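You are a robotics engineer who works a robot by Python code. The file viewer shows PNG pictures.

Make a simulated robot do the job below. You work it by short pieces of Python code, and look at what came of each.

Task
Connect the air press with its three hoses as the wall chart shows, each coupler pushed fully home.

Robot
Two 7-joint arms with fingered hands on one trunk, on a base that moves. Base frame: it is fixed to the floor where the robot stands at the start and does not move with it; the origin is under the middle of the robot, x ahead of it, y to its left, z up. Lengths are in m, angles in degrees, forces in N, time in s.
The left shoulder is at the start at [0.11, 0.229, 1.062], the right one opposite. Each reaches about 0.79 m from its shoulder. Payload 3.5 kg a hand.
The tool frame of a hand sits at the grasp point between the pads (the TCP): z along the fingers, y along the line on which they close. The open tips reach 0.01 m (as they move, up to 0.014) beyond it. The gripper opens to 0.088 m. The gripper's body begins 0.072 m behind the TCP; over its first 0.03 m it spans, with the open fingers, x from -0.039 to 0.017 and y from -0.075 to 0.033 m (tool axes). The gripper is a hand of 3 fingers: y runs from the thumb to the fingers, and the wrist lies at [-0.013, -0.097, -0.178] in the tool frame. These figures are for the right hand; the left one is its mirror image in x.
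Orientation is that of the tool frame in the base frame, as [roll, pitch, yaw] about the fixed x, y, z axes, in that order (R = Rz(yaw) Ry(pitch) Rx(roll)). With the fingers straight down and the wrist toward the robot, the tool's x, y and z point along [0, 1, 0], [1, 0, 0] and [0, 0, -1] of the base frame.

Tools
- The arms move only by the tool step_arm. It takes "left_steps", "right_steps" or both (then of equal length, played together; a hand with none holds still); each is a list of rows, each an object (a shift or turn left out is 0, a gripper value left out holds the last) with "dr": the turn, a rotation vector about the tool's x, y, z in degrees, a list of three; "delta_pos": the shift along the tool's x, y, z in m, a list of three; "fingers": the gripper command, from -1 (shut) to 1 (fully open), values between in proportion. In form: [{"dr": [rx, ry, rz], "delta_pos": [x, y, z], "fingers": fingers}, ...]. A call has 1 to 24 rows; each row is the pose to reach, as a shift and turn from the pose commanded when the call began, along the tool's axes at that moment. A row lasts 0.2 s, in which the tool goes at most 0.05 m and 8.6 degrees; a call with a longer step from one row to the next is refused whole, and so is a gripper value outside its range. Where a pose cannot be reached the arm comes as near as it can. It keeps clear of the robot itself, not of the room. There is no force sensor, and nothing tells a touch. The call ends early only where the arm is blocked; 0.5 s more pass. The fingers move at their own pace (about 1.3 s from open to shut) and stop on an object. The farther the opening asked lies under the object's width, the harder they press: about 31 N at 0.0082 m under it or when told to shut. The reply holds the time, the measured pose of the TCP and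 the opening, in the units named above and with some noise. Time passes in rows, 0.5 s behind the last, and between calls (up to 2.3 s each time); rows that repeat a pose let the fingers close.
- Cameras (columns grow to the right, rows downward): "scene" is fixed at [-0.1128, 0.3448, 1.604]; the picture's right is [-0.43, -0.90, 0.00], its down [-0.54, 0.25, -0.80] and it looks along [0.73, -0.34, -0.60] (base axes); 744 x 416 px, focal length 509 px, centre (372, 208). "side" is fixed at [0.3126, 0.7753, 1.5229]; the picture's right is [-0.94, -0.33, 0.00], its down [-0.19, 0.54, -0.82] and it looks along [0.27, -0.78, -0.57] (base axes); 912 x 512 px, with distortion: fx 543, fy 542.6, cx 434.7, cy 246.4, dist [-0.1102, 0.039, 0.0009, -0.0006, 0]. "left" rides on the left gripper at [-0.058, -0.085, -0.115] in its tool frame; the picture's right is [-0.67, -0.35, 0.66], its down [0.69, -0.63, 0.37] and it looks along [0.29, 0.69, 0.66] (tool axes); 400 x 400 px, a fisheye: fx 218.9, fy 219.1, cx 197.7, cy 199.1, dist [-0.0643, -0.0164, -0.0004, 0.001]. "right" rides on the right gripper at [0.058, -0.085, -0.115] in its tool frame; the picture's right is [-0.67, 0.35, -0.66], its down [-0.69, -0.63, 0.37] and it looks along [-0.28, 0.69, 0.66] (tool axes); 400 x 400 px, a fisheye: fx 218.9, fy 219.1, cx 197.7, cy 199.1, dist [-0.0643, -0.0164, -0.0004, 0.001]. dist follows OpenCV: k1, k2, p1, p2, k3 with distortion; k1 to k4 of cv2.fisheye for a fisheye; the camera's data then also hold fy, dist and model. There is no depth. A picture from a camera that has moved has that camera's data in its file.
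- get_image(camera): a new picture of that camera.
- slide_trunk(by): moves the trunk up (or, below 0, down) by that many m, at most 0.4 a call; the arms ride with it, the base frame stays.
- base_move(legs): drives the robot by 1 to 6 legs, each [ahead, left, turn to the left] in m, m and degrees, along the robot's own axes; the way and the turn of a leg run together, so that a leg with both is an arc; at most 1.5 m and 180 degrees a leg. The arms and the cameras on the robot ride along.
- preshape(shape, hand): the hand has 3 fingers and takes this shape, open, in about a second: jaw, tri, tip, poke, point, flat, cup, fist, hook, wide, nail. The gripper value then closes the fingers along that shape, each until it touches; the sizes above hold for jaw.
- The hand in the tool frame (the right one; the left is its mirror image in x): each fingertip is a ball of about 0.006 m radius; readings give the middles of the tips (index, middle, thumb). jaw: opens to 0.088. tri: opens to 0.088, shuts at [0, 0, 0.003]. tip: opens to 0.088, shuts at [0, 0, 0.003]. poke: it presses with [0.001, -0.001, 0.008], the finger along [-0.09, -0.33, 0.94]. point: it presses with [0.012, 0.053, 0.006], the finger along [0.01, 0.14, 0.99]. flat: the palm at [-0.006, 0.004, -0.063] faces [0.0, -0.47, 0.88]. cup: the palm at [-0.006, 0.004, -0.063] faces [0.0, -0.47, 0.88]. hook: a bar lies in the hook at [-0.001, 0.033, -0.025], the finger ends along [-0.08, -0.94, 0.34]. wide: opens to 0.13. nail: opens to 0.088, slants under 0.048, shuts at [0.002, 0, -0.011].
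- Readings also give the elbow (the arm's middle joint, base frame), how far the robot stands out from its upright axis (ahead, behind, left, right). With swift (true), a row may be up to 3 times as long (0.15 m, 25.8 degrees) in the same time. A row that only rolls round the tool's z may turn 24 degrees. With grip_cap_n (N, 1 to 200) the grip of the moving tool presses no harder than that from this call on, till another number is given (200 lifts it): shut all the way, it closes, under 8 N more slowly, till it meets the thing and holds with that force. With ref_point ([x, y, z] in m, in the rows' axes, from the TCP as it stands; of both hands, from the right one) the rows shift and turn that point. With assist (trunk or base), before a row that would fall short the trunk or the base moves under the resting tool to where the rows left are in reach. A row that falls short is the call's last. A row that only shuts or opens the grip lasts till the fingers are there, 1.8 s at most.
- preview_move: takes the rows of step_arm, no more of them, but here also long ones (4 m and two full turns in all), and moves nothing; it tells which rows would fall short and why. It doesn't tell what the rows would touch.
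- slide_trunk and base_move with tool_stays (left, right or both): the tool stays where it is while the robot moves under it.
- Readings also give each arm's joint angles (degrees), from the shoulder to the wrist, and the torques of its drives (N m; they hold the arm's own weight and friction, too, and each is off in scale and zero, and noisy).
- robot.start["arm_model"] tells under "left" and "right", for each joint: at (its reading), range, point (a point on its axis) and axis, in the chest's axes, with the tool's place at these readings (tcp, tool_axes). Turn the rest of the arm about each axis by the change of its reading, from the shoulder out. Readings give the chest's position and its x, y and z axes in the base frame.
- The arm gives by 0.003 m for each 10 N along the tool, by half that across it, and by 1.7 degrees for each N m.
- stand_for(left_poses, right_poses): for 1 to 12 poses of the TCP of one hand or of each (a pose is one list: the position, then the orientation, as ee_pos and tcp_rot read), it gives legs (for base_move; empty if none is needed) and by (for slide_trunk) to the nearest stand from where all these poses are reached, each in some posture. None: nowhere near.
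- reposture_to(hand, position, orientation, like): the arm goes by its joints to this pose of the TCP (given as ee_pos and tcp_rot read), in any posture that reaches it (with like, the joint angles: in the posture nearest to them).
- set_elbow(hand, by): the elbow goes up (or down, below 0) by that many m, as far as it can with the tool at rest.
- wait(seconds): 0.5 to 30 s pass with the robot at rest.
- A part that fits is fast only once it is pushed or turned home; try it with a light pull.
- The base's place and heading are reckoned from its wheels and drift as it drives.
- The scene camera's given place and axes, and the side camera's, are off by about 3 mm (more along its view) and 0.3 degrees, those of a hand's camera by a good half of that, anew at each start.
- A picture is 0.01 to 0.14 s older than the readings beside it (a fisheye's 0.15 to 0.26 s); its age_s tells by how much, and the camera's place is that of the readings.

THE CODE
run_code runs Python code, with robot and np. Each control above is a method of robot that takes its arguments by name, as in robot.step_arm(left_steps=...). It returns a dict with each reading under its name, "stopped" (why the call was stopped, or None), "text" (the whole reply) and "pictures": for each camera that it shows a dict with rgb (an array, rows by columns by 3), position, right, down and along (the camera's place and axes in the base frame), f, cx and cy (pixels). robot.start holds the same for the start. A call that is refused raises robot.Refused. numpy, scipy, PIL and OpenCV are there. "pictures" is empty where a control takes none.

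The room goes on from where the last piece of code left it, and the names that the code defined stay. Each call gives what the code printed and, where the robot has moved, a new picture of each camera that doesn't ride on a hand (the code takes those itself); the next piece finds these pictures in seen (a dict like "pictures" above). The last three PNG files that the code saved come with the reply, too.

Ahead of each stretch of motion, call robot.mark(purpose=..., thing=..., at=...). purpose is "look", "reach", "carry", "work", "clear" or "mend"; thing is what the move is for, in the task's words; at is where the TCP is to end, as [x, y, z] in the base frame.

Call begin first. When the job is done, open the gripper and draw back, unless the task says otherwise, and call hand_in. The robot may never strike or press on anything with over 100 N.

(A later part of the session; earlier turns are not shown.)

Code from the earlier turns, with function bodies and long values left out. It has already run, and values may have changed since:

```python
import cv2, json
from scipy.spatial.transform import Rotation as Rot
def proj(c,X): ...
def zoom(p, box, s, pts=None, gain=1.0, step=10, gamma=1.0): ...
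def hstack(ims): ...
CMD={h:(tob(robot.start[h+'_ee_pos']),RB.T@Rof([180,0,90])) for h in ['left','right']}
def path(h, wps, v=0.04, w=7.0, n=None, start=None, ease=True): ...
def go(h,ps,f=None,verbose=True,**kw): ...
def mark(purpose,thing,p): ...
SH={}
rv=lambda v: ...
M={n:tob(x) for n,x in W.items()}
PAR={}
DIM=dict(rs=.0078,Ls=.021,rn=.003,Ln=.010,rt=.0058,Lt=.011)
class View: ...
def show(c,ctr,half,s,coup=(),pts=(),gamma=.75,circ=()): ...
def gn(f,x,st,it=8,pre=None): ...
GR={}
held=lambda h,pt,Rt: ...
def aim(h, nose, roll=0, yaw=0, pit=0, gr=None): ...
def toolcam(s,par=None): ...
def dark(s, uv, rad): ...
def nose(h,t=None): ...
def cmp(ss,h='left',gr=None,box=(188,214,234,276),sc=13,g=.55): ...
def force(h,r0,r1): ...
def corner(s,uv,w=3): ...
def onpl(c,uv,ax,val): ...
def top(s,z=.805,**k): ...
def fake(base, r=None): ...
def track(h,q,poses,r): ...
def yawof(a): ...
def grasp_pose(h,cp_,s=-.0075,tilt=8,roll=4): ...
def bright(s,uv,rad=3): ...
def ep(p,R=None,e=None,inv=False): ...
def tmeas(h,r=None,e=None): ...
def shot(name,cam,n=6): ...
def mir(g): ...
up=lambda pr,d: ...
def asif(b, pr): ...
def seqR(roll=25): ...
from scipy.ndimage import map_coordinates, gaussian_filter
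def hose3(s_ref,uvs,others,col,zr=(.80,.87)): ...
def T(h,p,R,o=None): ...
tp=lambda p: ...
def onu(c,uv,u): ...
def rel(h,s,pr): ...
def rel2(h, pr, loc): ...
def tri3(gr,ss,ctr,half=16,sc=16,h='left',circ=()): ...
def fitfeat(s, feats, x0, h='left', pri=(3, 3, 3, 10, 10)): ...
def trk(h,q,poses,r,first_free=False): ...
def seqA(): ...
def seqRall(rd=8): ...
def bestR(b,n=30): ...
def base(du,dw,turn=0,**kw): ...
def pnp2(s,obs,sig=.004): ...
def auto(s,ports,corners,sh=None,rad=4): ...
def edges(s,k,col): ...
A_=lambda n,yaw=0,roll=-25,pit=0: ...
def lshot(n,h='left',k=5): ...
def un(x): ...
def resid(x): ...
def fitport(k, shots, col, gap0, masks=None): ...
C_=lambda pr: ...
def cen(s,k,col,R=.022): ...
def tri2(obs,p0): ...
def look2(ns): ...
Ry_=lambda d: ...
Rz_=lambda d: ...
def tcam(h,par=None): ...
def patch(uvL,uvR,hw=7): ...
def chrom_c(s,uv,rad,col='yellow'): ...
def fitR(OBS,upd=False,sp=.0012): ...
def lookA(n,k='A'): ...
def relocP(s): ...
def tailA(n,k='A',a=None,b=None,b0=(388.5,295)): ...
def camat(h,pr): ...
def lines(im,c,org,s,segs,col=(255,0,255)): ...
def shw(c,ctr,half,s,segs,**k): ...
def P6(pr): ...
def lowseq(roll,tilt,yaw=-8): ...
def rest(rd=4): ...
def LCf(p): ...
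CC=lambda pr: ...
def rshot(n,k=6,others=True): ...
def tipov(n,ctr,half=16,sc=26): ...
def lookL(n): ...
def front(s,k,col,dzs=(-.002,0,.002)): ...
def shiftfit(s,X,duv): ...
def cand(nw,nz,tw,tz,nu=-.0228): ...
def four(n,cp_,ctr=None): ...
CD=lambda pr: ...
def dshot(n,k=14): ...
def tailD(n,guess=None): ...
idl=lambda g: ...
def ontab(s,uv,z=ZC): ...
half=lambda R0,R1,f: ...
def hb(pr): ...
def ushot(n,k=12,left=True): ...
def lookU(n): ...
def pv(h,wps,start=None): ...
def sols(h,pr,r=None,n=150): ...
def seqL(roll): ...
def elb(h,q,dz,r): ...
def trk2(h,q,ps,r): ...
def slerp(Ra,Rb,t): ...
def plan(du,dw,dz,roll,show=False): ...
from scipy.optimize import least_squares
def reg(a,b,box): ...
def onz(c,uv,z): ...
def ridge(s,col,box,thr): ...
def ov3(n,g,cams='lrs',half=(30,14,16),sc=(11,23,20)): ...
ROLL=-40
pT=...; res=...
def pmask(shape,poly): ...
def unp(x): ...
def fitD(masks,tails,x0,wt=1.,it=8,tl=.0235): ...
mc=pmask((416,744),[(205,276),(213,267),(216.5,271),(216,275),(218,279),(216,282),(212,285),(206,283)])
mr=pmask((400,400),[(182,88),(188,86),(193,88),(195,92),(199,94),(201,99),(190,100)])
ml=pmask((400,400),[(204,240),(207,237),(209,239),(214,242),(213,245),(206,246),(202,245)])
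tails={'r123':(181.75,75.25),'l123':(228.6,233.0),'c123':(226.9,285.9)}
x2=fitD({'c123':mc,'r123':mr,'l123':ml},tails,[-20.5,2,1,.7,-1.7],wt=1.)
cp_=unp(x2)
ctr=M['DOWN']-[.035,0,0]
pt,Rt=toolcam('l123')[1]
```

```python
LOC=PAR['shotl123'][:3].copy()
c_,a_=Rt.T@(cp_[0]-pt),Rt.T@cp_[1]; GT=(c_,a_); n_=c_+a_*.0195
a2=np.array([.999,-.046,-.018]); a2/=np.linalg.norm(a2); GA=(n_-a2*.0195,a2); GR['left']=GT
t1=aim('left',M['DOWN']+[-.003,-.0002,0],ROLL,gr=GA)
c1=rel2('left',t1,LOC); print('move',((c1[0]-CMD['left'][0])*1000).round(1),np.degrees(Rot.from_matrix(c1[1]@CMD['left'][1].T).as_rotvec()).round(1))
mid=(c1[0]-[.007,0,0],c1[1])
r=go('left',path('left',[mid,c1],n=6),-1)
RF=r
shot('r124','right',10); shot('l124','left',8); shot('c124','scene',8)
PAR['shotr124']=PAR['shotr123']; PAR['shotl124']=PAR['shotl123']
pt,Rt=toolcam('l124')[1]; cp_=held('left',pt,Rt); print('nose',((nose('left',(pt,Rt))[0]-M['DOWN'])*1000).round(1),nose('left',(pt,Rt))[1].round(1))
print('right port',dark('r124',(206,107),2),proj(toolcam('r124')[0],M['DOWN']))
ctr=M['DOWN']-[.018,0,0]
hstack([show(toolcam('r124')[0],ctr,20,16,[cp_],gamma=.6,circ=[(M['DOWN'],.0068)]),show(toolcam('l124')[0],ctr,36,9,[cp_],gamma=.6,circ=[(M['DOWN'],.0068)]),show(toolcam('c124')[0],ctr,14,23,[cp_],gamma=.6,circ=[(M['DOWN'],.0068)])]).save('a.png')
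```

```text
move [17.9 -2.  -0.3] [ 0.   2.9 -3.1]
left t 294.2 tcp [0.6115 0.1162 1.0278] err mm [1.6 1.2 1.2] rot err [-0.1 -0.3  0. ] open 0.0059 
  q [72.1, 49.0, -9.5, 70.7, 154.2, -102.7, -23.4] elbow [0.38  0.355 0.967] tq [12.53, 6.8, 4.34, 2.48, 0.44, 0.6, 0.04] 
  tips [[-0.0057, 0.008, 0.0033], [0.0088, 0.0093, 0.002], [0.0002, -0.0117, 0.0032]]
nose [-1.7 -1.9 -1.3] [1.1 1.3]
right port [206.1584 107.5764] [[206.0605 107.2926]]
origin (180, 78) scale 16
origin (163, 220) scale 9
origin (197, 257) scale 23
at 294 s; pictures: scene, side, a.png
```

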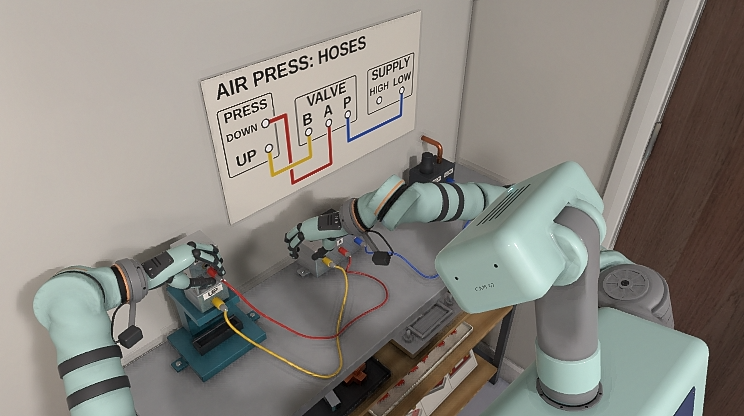

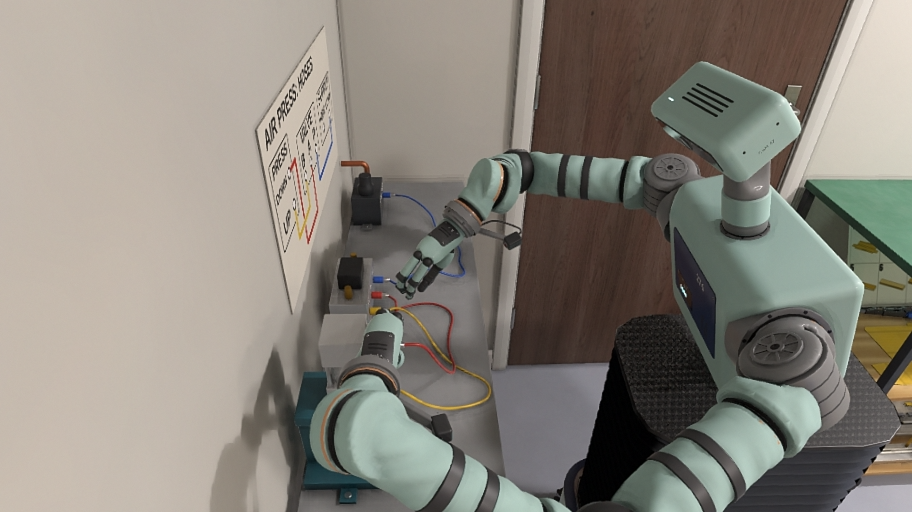

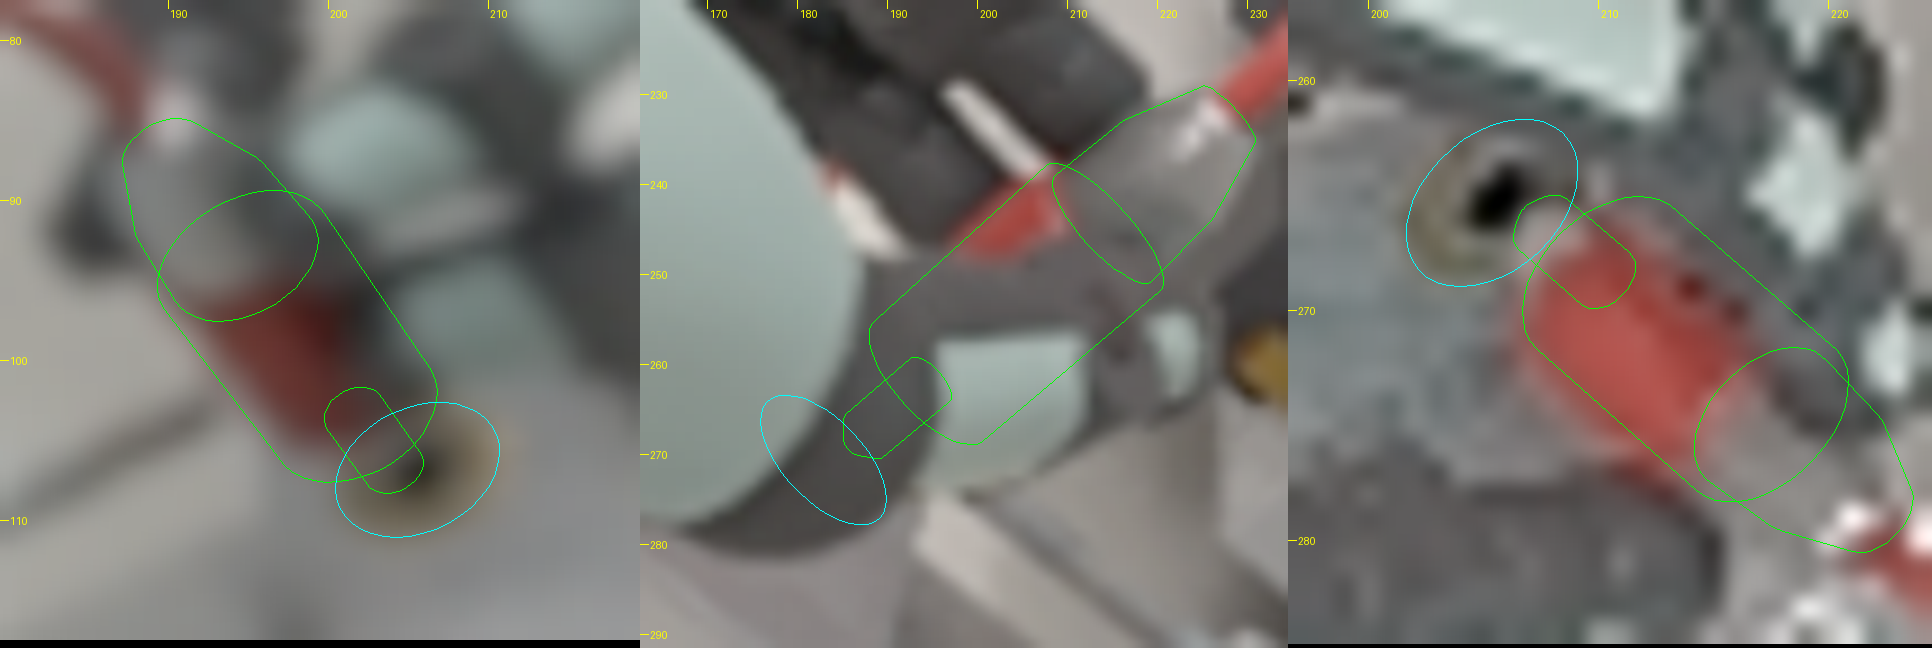

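```python
shot('r125','right',10); shot('l125','left',8); shot('c125','scene',10)
PAR['shotr125']=PAR['shotr123']; PAR['shotl125']=PAR['shotl123']
pnp2('r125',{'DOWN':(dark('r123',(206,107),2),.3),'boltR':(bright('r125',(106,230.5),2),.5),'pTBR':(corner('r125',(244.6,135.8)),.6)})
print('shift r123->r125',reg('r123','r125',(225,120,250,145)),reg('r123','r125',(140,120,185,170)),'r124->r125',reg('r124','r125',(185,85,215,110)),'c124->c125',reg('c124','c125',(203,262,228,285)),'l',reg('l124','l125',(230,290,300,350)))
hstack([zoom(SH['r125'],(180,76,216,114),24,gamma=.55),zoom(SH['c125'],(198,258,230,286),30,gamma=.7)]).save('a.png')
cl=toolcam('l125')[0]
hstack([show(cl,M[k],12,14,pts=[M[k]],gamma=.7) for k in ['pTBL','boltR','pbFR','vTFL','vbolt']]).save('b.png')
```

```text
pnp r125 [ 0.5  2.8 -0.6] [ 0.01 -0.   -0.  ] cost 1.2 {'DOWN': [-0.1, -0.1], 'boltR': [0.1, -0.2], 'pTBR': [0.2, 0.9]}
shift r123->r125 (array([0.04, 0.07]), np.float64(0.5)) (array([0.04, 0.01]), np.float64(1.8)) r124->r125 (array([0., 0.]), np.float64(0.3)) c124->c125 (array([ 0., -0.]), np.float64(0.2)) l (array([0., 0.]), np.float64(0.3))
origin (93, 288) scale 14
origin (272, 322) scale 14
origin (305, 300) scale 14
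origin (240, 246) scale 14
origin (250, 279) scale 14
at 294 s; pictures: a.png, b.png
```

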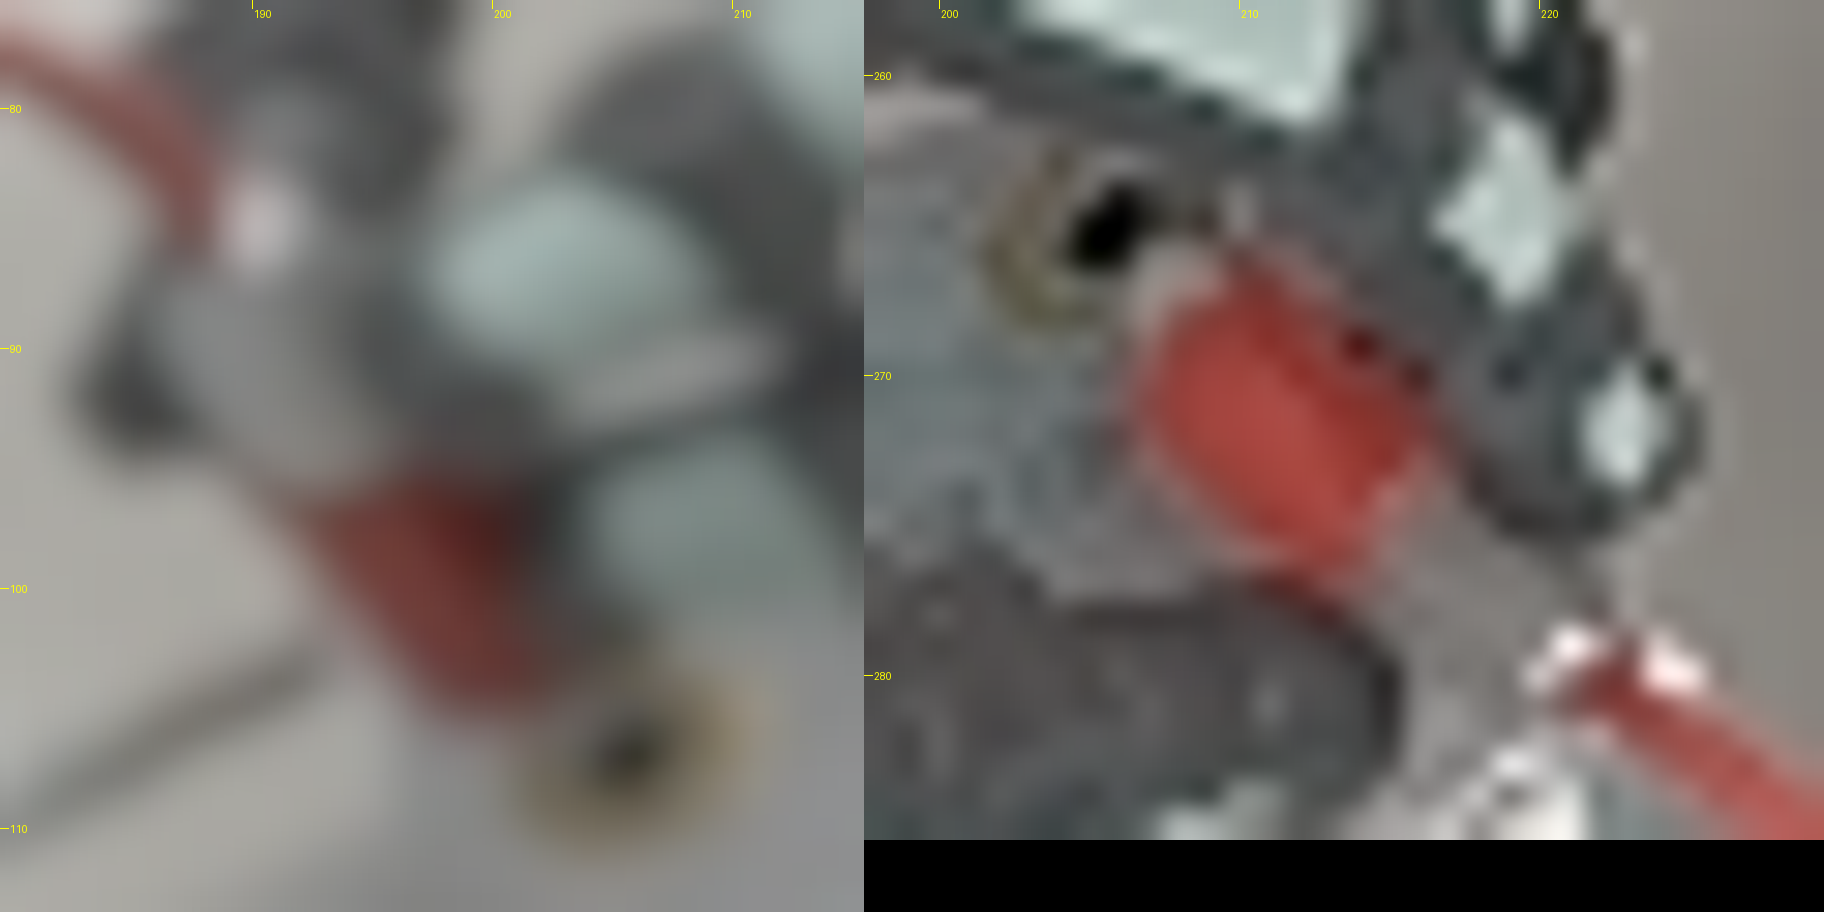

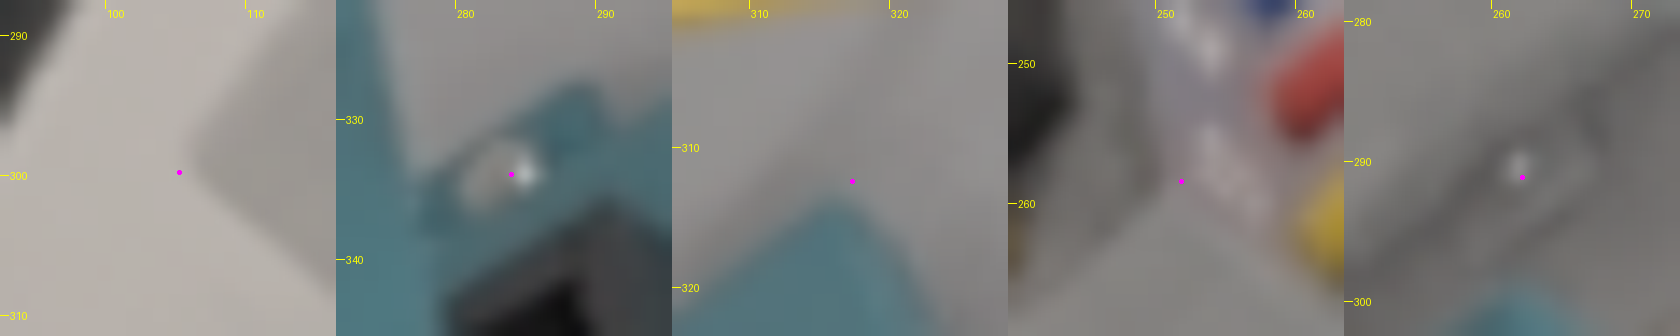

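```python
mc2=pmask((416,744),[(203,271),(206,268.5),(208,265),(212,265),(211.5,270),(213.5,274),(211.5,276.5),(207,279),(202,277)])
mr2=pmask((400,400),[(188,98),(194,97),(199,99),(200,103),(201,106),(200,110),(194,110)])
PAR['shotr125']=PAR['shotr123']
tails2={'r125':(187.7,86.3),'c125':(222.2,280.5)}
x3=fitD({'c125':mc2,'r125':mr2},tails2,[-3,0,-1,-1,-2],wt=1.)
# same, with the axis as the hand's readings give it
pt,Rt=toolcam('l125')[1]; ax_=Rt@GT[1]; print('axis from readings: tail minus nose',(-42*ax_[1:]).round(2))
print('in-hand change',reg('l123','l125',(205,228,232,246)))
def regd(a,b,box,d0):
    A=gaussian_filter(SH[a]['rgb'].astype(float),(.6,.6,0)); B=gaussian_filter(SH[b]['rgb'].astype(float),(.6,.6,0)); yy,xx=np.mgrid[box[1]:box[3],box[0]:box[2]]
    f=lambda v:np.concatenate([(map_coordinates(B[...,c],[yy+v[1],xx+v[0]],order=3)*v[2]+v[3]-A[yy,xx,c]).ravel() for c in range(3)])
    so=least_squares(f,[d0[0],d0[1],1,0],loss='soft_l1',f_scale=4); return so.x[:2]
dc=regd('c123','c125',(210,271,222,283),(-4.5,-5)); dr2=regd('r123','r125',(185,82,203,93),(6,11)); print(dc,dr2)
p0=unp(x2)[0]; cc_=toolcam('c125')[0]; cr_=toolcam('r125')[0]
so=least_squares(lambda d:np.r_[proj(cc_,p0+d)[0]-proj(cc_,p0)[0]-dc,proj(cr_,p0+d)[0]-proj(cr_,p0)[0]-dr2],np.zeros(3),x_scale=.001); cnew=p0+so.x
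print('centre moved',(so.x*1000).round(1),so.fun.round(2),'nose',((cnew+ax_*.0195-M['DOWN'])*1000).round(1))
cp_=unp(x3); ctr=M['DOWN']-[.018,0,0]
hstack([show(cr_,ctr,20,22,[cp_],gamma=.6,circ=[(M['DOWN'],.0068)]),show(cc_,ctr,14,32,[cp_],gamma=.6,circ=[(M['DOWN'],.0068),(M['DOWN'],.0025)])]).save('a.png')
```

```text
nose u,w,z; tail w,z [-3.78  0.41 -0.4  -2.07 -3.07] sd [0.13 0.19 0.14 0.19 0.15]
axis from readings: tail minus nose [-0.84 -0.93]
in-hand change (array([0.03, 0.03]), np.float64(4.2))
[-4.0641 -5.1903] [ 5.3863 10.6298]
centre moved [16.8 -2.7 -1.5] [-0.01 -0.12 -0.08 -0.02] nose [-3.8 -0.4 -0.8]
origin (180, 78) scale 22
origin (197, 257) scale 32
at 294 s; pictures: a.png
```

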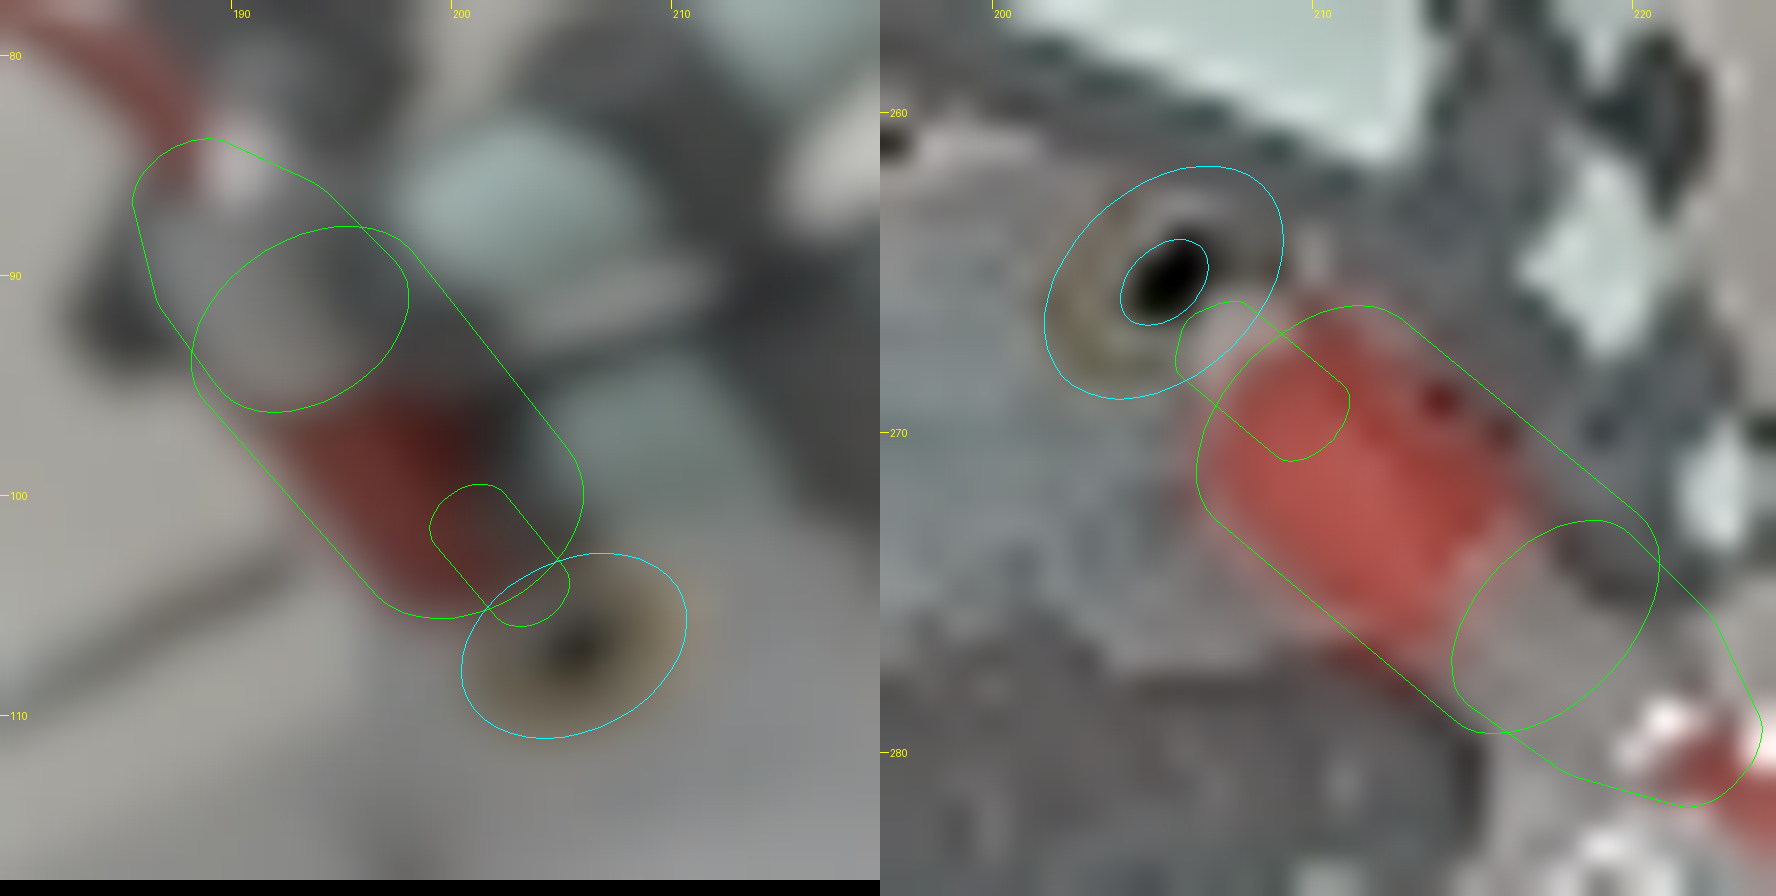

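```python
mark('work','red coupler into DOWN',M['DOWN']-[.022,0,-.003])
D0=CMD['left']
ps=[up(D0,d) for d in ([.001,0,.0005],[.0028,0.0001,.0008],[.0048,.0002,.0009],[.0066,.0003,.0010])]
r=go('left',ps,-1); force('left',RF,r)
def dshot(n):
    shot('r'+n,'right',10); shot('l'+n,'left',6); shot('c'+n,'scene',10); PAR['shotr'+n]=PAR['shotr123']; PAR['shotl'+n]=PAR['shotl123']
def track(n,ref='125',cref=None,d0=None):
    dc=regd('c'+ref,'c'+n,(208,269,217,278),d0[0]); dr2=regd('r'+ref,'r'+n,(187,90,203,102),d0[1]); drr=reg('r'+ref,'r'+n,(225,120,250,145))[0]; dr2=dr2-drr
    so=least_squares(lambda d:np.r_[proj(cc_,cref+d)[0]-proj(cc_,cref)[0]-dc,proj(cr_,cref+d)[0]-proj(cr_,cref)[0]-dr2],np.zeros(3),x_scale=.001)
    print('centre moved',(so.x*1000).round(1),so.fun.round(2),'cam shift',drr,'centre',((cref+so.x-M['DOWN'])*1000).round(1)); return cref+so.x
C125=unp([-3.8,0,-.6,-1.6,-2.2])[0]
dshot('126'); cn=track('126',cref=C125,d0=((-1.5,-1.8),(2.5,3.5))); print('in-hand',reg('l125','l126',(205,228,232,246)))
cp_=(cn,unp([-3.8,0,-.6,-1.6,-2.2])[1])
hstack([show(toolcam('r126')[0],ctr,20,16,[cp_],gamma=.6,circ=[(M['DOWN'],.0068)]),cmp(['l126'],'left',GT,box=(184,216,240,274),sc=11),show(toolcam('c126')[0],ctr,14,23,[cp_],gamma=.6,circ=[(M['DOWN'],.0068)])]).save('a.png')
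```

```text
left t 295.3 tcp [0.6163 0.1162 1.0303] err mm [-0.2  0.9  2.7] rot err [-0.1 -0.3 -0.1] open 0.0059 
  q [73.5, 48.4, -10.1, 68.1, 154.5, -103.8, -23.9] elbow [0.381 0.349 0.967] tq [13.13, 6.06, 3.9, 1.88, 0.1, 0.65, -0.07] 
  tips [[-0.0057, 0.008, 0.0033], [0.0088, 0.0093, 0.002], [0.0002, -0.0117, 0.0032]]
dtau [ 0.6  -0.74 -0.44 -0.6  -0.34  0.05 -0.11] force at tcp [-2.7  1.3  0.8] resid [ 0.85 -0.36 -0.07 -0.17  0.05 -0.04 -0.02] wrench [-7.59  1.76 -1.   -0.38 -0.32  1.01]
centre moved [4.4 0.2 1.2] [0.02 0.27 0.19 0.06] cam shift [-0.12  0.01] centre [-18.9  -0.5  -0.1]
in-hand (array([ 0.1 , -0.04]), np.float64(2.8))
origin (180, 79) scale 16
origin (197, 257) scale 23
at 295 s; pictures: scene, side, a.png
```

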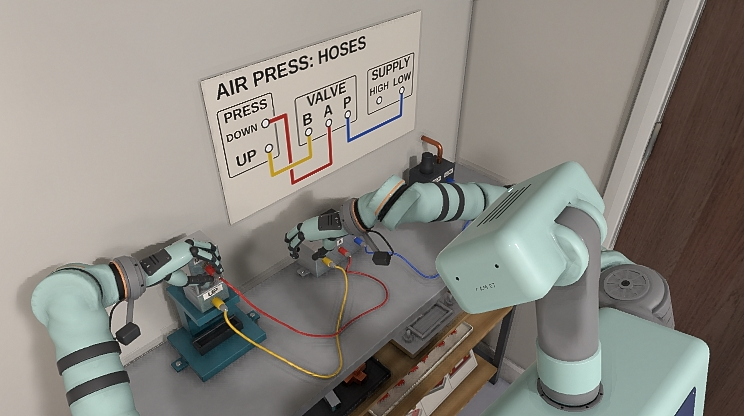

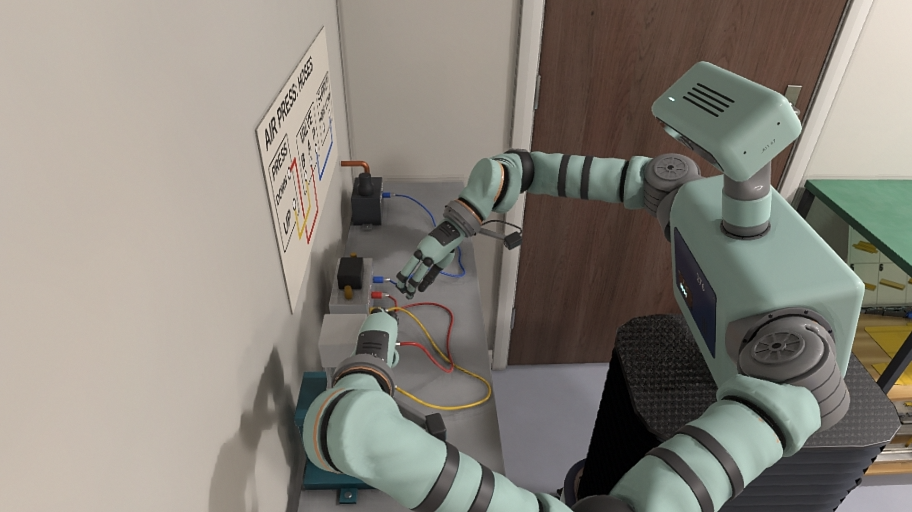

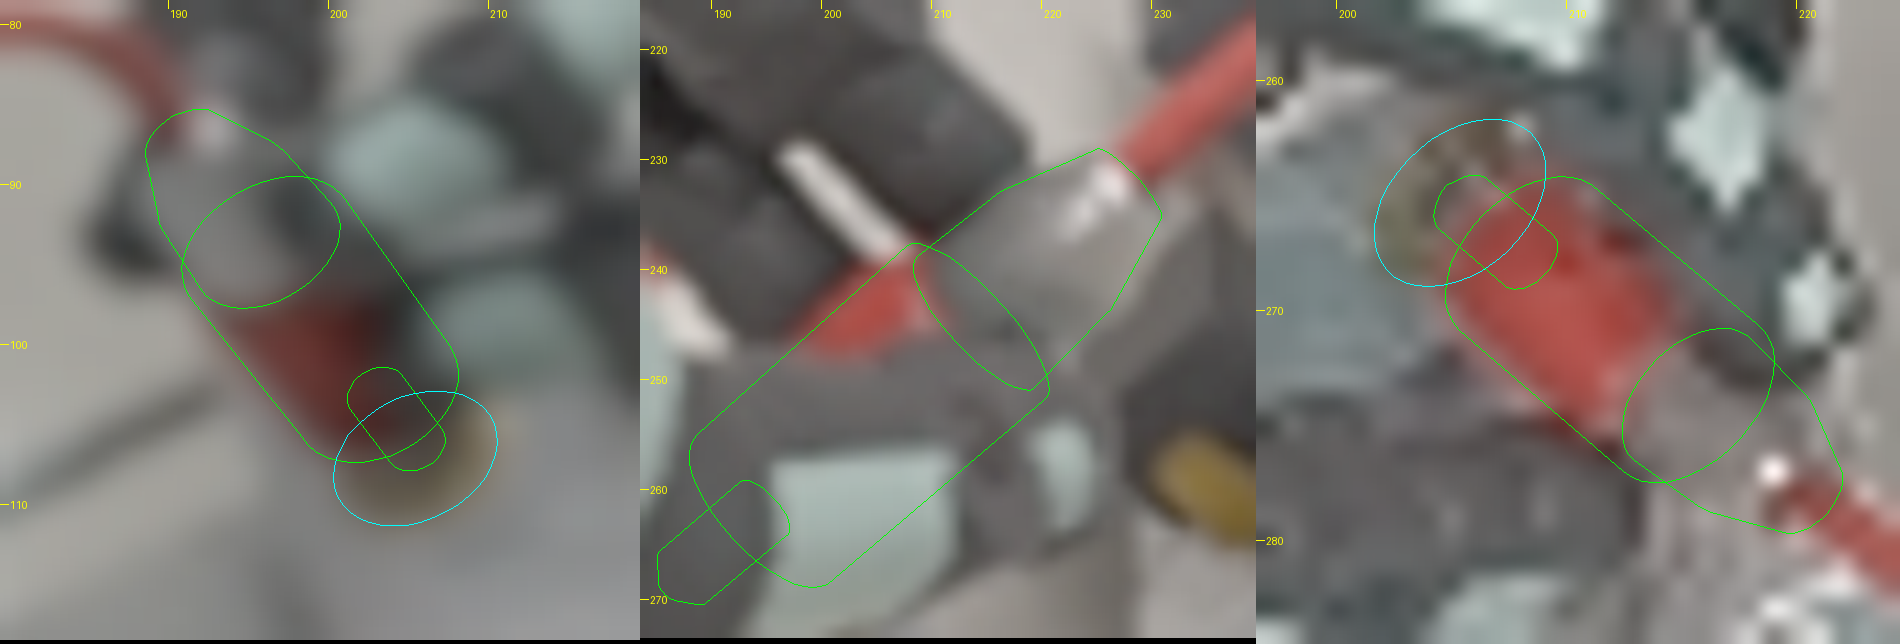

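```python
def htrack(n,d0,ref='125'):
    dc=regd('c'+ref,'c'+n,(216,260,226,278),d0[0]); dr2=regd('r'+ref,'r'+n,(186,78,210,94),d0[1])-reg('r'+ref,'r'+n,(225,120,250,145))[0]
    P0=C125+[-.012,-.003,.005]
    so=least_squares(lambda d:np.r_[proj(cc_,P0+d)[0]-proj(cc_,P0)[0]-dc,proj(cr_,P0+d)[0]-proj(cr_,P0)[0]-dr2],np.zeros(3),x_scale=.001)
    print('finger moved',(so.x*1000).round(1),so.fun.round(2),dc.round(2),dr2.round(2)); return so.x
htrack('126',((-2.4,-2.5),(2,2.5)))
for v in np.eye(3)*.001: print((proj(cc_,C125+v)-proj(cc_,C125))[0].round(3),(proj(cr_,C125+v)-proj(cr_,C125))[0].round(3))
def ltrack(a,b,d0=None):
    # motion of the left camera from the press's features
    ca=toolcam(a)[0]; obs=[]; cb=toolcam(b)[0]
    for X,hw in ((M['pTBL'],9),(M['UP']-[.012,0,0],14),(M['boltR'],8),(M['UP']+[0,0,.017],12),(M['vTFL'],12),(M['pbFR'],9)):
        u=proj(ca,X)[0]; g=proj(cb,X)[0]-u; x0,y0=int(u[0]),int(u[1]); obs.append((X,u+regd(a,b,(x0-hw,y0-hw,x0+hw,y0+hw),g)))
    pt,Rt=toolcam(a)[1]; Rb=toolcam(b)[1][1]
    def f(v):
        c=camat('left',(pt+v[:3],rv(v[3:])@Rb)); return np.concatenate([proj(c,X)[0]-q for X,q in obs]+[v[3:]/np.radians(1.)])
    so=least_squares(f,np.zeros(6),x_scale=.001,loss='soft_l1',f_scale=.2); print('hand moved',(so.x[:3]*1000).round(1),np.degrees(so.x[3:]).round(2),so.fun[:-3].round(2)); return so.x[:3]
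ltrack('l125','l126')
```

```text
finger moved [5.  0.6 1.3] [0.03 0.38 0.26 0.08] [-2.21 -2.27] [2.3  1.76]
[-0.335 -0.301] [0.333 0.496]
[-0.538  0.31 ] [-0.224 -0.517]
[-0.114 -0.445] [ 0.766 -0.368]
hand moved [4.  0.1 1.1] [ 0.03 -0.   -0.04] [ 0.03  0.05  0.06 -0.07 -0.59  0.26 -0.1  -0.01  0.08 -0.05  0.14 -0.08]
at 295 s; pictures: none, as the robot has not moved
```

```python
hstack([zoom(SH['c125'],(198,258,218,278),32,gamma=.7),zoom(SH['c126'],(198,258,218,278),32,gamma=.7),zoom(SH['r126'],(194,96,214,116),32,gamma=.5)]).save('a.png')
mc3=pmask((416,744),[(202,270),(205,269),(206.5,266),(210,264.5),(209.5,268),(211.5,272),(209.5,274.2),(205,277),(201,275)])
mr3=pmask((400,400),[(190,100),(196,99),(201,101),(202,105),(200.5,108),(199,112),(194,110)])
x4=fitD({'c126':mc3,'r126':mr3},{'r126':(190.2,88.0),'c126':(219.9,278.2)},[.7,0,0,-1,-1],wt=1.)
```

```text
nose u,w,z; tail w,z [ 1.01 -0.46  1.6  -0.07 -2.52] sd [0.17 0.27 0.17 0.23 0.15]
at 295 s; pictures: a.png
```

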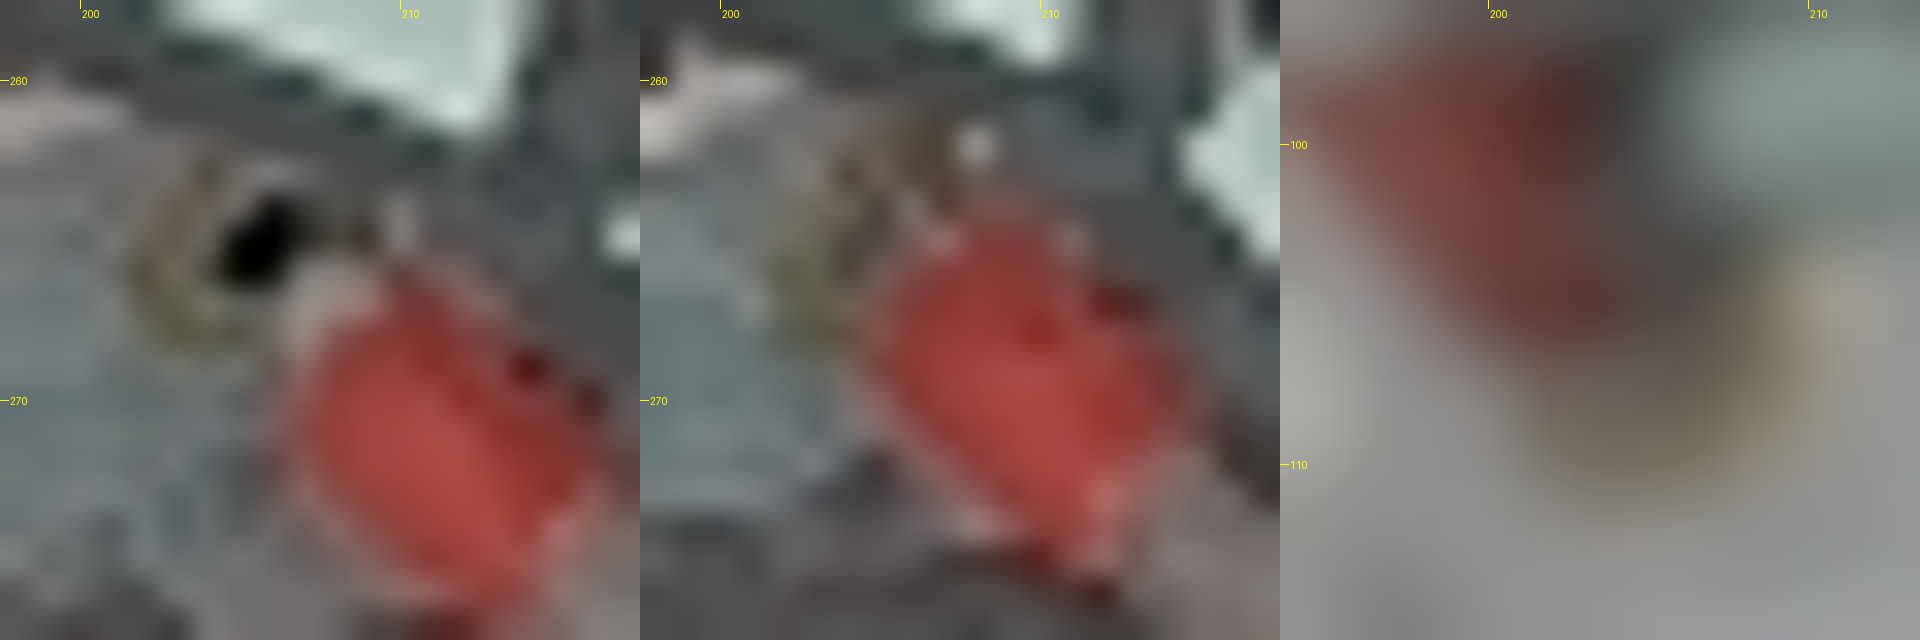

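```python
def about(pr,piv_tool,rvec):
    p,R=pr; X=p+R@piv_tool; R2=rv(np.radians(rvec))@R; return X-R2@piv_tool,R2
n_=GT[0]+GT[1]*.0195
D1=CMD['left']; D2=up(about(D1,n_,[0,1.1,-.8]),[.0033,-.0001,-.0004])
print('cmd move',((D2[0]-D1[0])*1000).round(1))
r=go('left',path('left',[D2],n=3,ease=False),-1); force('left',RF,r)
dshot('127'); htrack('127',((-3.2,-3.2),(3.3,3.2))); ltrack('l125','l127'); print('in-hand',reg('l125','l127',(205,228,232,246)))
hstack([zoom(SH['r127'],(184,80,216,116),18,gamma=.55),cmp(['l127'],'left',GT,box=(184,216,240,274),sc=11),zoom(SH['c127'],(198,256,226,284),23,gamma=.7)]).save('a.png')
```

```text
cmd move [3.4 0.3 0.1]
left t 296.4 tcp [0.6184 0.1163 1.0302] err mm [-1.5  0.6  2.5] rot err [ 0.1  0.  -0.1] open 0.0055 
  q [75.0, 45.8, -7.2, 65.1, 153.9, -108.9, -20.5] elbow [0.39  0.339 0.969] tq [13.21, 6.27, 3.67, 1.42, -0.25, 0.69, -0.18] 
  tips [[-0.006, 0.0079, 0.0042], [0.0092, 0.0091, 0.0043], [-0.0015, -0.0115, 0.0036]]
dtau [ 0.68 -0.53 -0.67 -1.06 -0.69  0.09 -0.22] force at tcp [-5.4  1.7  1.3] resid [ 1.14 -0.12 -0.19 -0.16  0.07 -0.05 -0.04] wrench [-11.27   2.09  -1.1   -0.48  -0.36   1.22]
finger moved [8.4 0.6 2.7] [0.02 0.21 0.14 0.04] [-3.53 -3.76] [4.65 3.06]
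hand moved [7.8 0.3 2.4] [ 0.12 -0.08 -0.01] [ 0.04 -0.02  0.18 -0.16 -1.54  0.51 -0.2   0.2   0.1  -0.02  0.09 -0.25]
in-hand (array([ 0.62, -0.76]), np.float64(6.3))
at 296 s; pictures: scene, side, a.png
```

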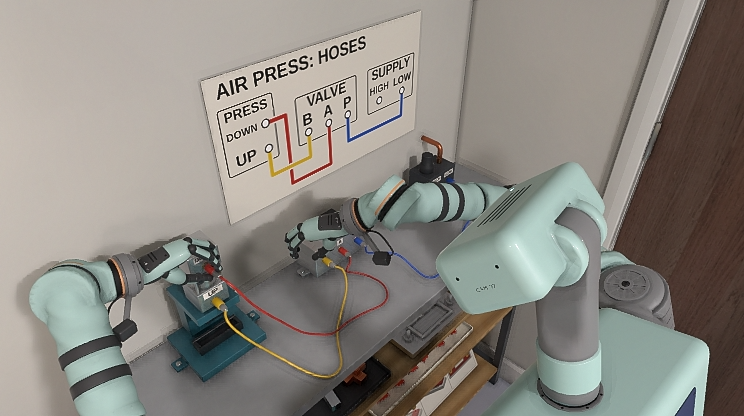

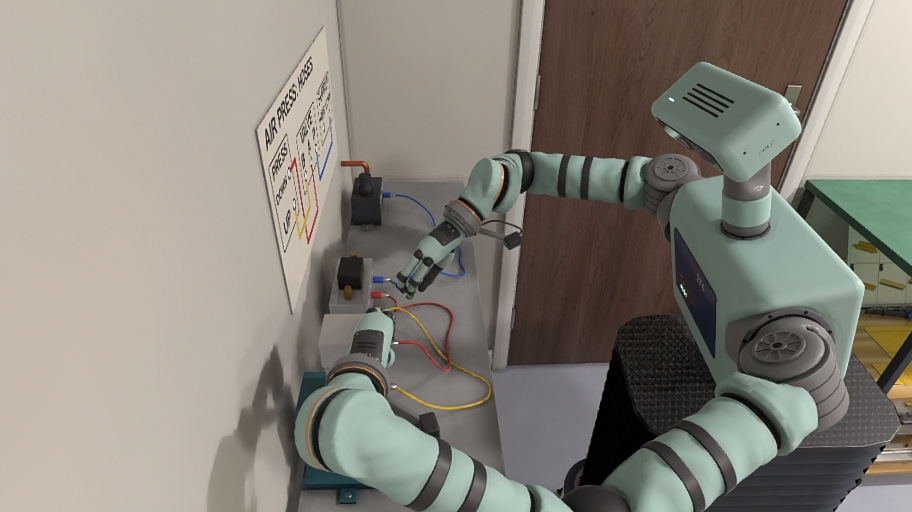

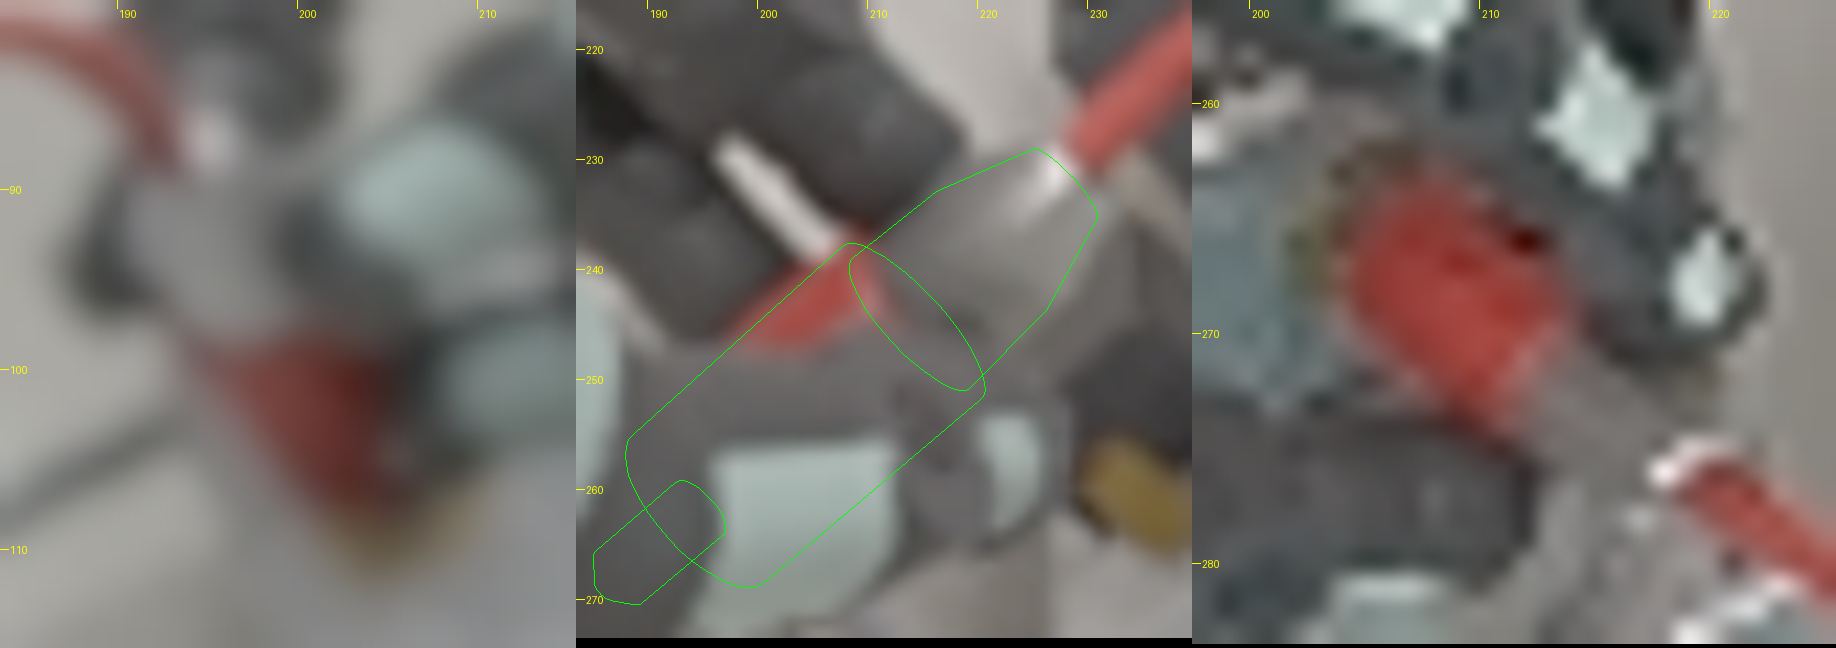

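```python
pT,res=tri2([('r127',np.array([193.4,89.4])-.5),('c127',np.array([219.4,277.0])-.5)],M['DOWN']-[.04,0,0]); print('tail end before',((pT-M['DOWN'])*1000).round(1),res.round(2))
pT,res=tri2([('r125',np.array([187.7,86.3])-.5),('c125',np.array([222.2,280.5])-.5)],M['DOWN']-[.04,0,0]); print('tail end at 125',((pT-M['DOWN'])*1000).round(1),res.round(2))
D3=up(CMD['left'],[.0033,.0006,-.0007])
r=go('left',path('left',[D3],n=3,ease=False),-1); force('left',RF,r)
dshot('128'); htrack('128',((-4.3,-4.2),(5.3,4.3))); ltrack('l125','l128'); print('in-hand',reg('l127','l128',(205,228,232,246)))
hstack([zoom(SH['r128'],(184,80,216,116),18,gamma=.55),cmp(['l128'],'left',GT,box=(184,216,240,274),sc=11),zoom(SH['c128'],(198,256,226,284),23,gamma=.7)]).save('a.png')
```

```text
tail end before [-38.6  -1.2  -0.2] [0.07 0.02 0.01 0.11]
tail end at 125 [-46.   -1.   -3.7] [0.33 0.1  0.07 0.5 ]
left t 297.4 tcp [0.6208 0.1155 1.0306] err mm [-2.4 -0.8  3.6] rot err [-0.1  0.  -0.1] open 0.0057 
  q [75.5, 45.6, -7.3, 63.8, 154.2, -109.6, -20.8] elbow [0.391 0.335 0.97 ] tq [13.17, 6.61, 3.78, 0.89, -0.66, 0.81, -0.23] 
  tips [[-0.006, 0.0079, 0.0042], [0.0092, 0.0091, 0.0043], [-0.0011, -0.0105, 0.0032]]
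dtau [ 0.64 -0.19 -0.56 -1.59 -1.1   0.21 -0.27] force at tcp [-8.4  1.5  1.4] resid [ 1.2  -0.08 -0.18 -0.13  0.01 -0.04 -0.  ] wrench [-14.21   1.96  -1.19  -0.55  -0.37   1.15]
finger moved [10.7  0.9  1.8] [0.01 0.14 0.09 0.03] [-4.33 -3.91] [4.72 4.4 ]
hand moved [9.3 0.4 1.7] [ 0.06 -0.05 -0.22] [ 0.03 -0.    0.17 -0.14 -1.69  0.67 -0.19  0.18  0.27 -0.07  0.03 -0.28]
in-hand (array([ 0.52, -0.68]), np.float64(4.1))
at 297 s; pictures: scene, side, a.png
```

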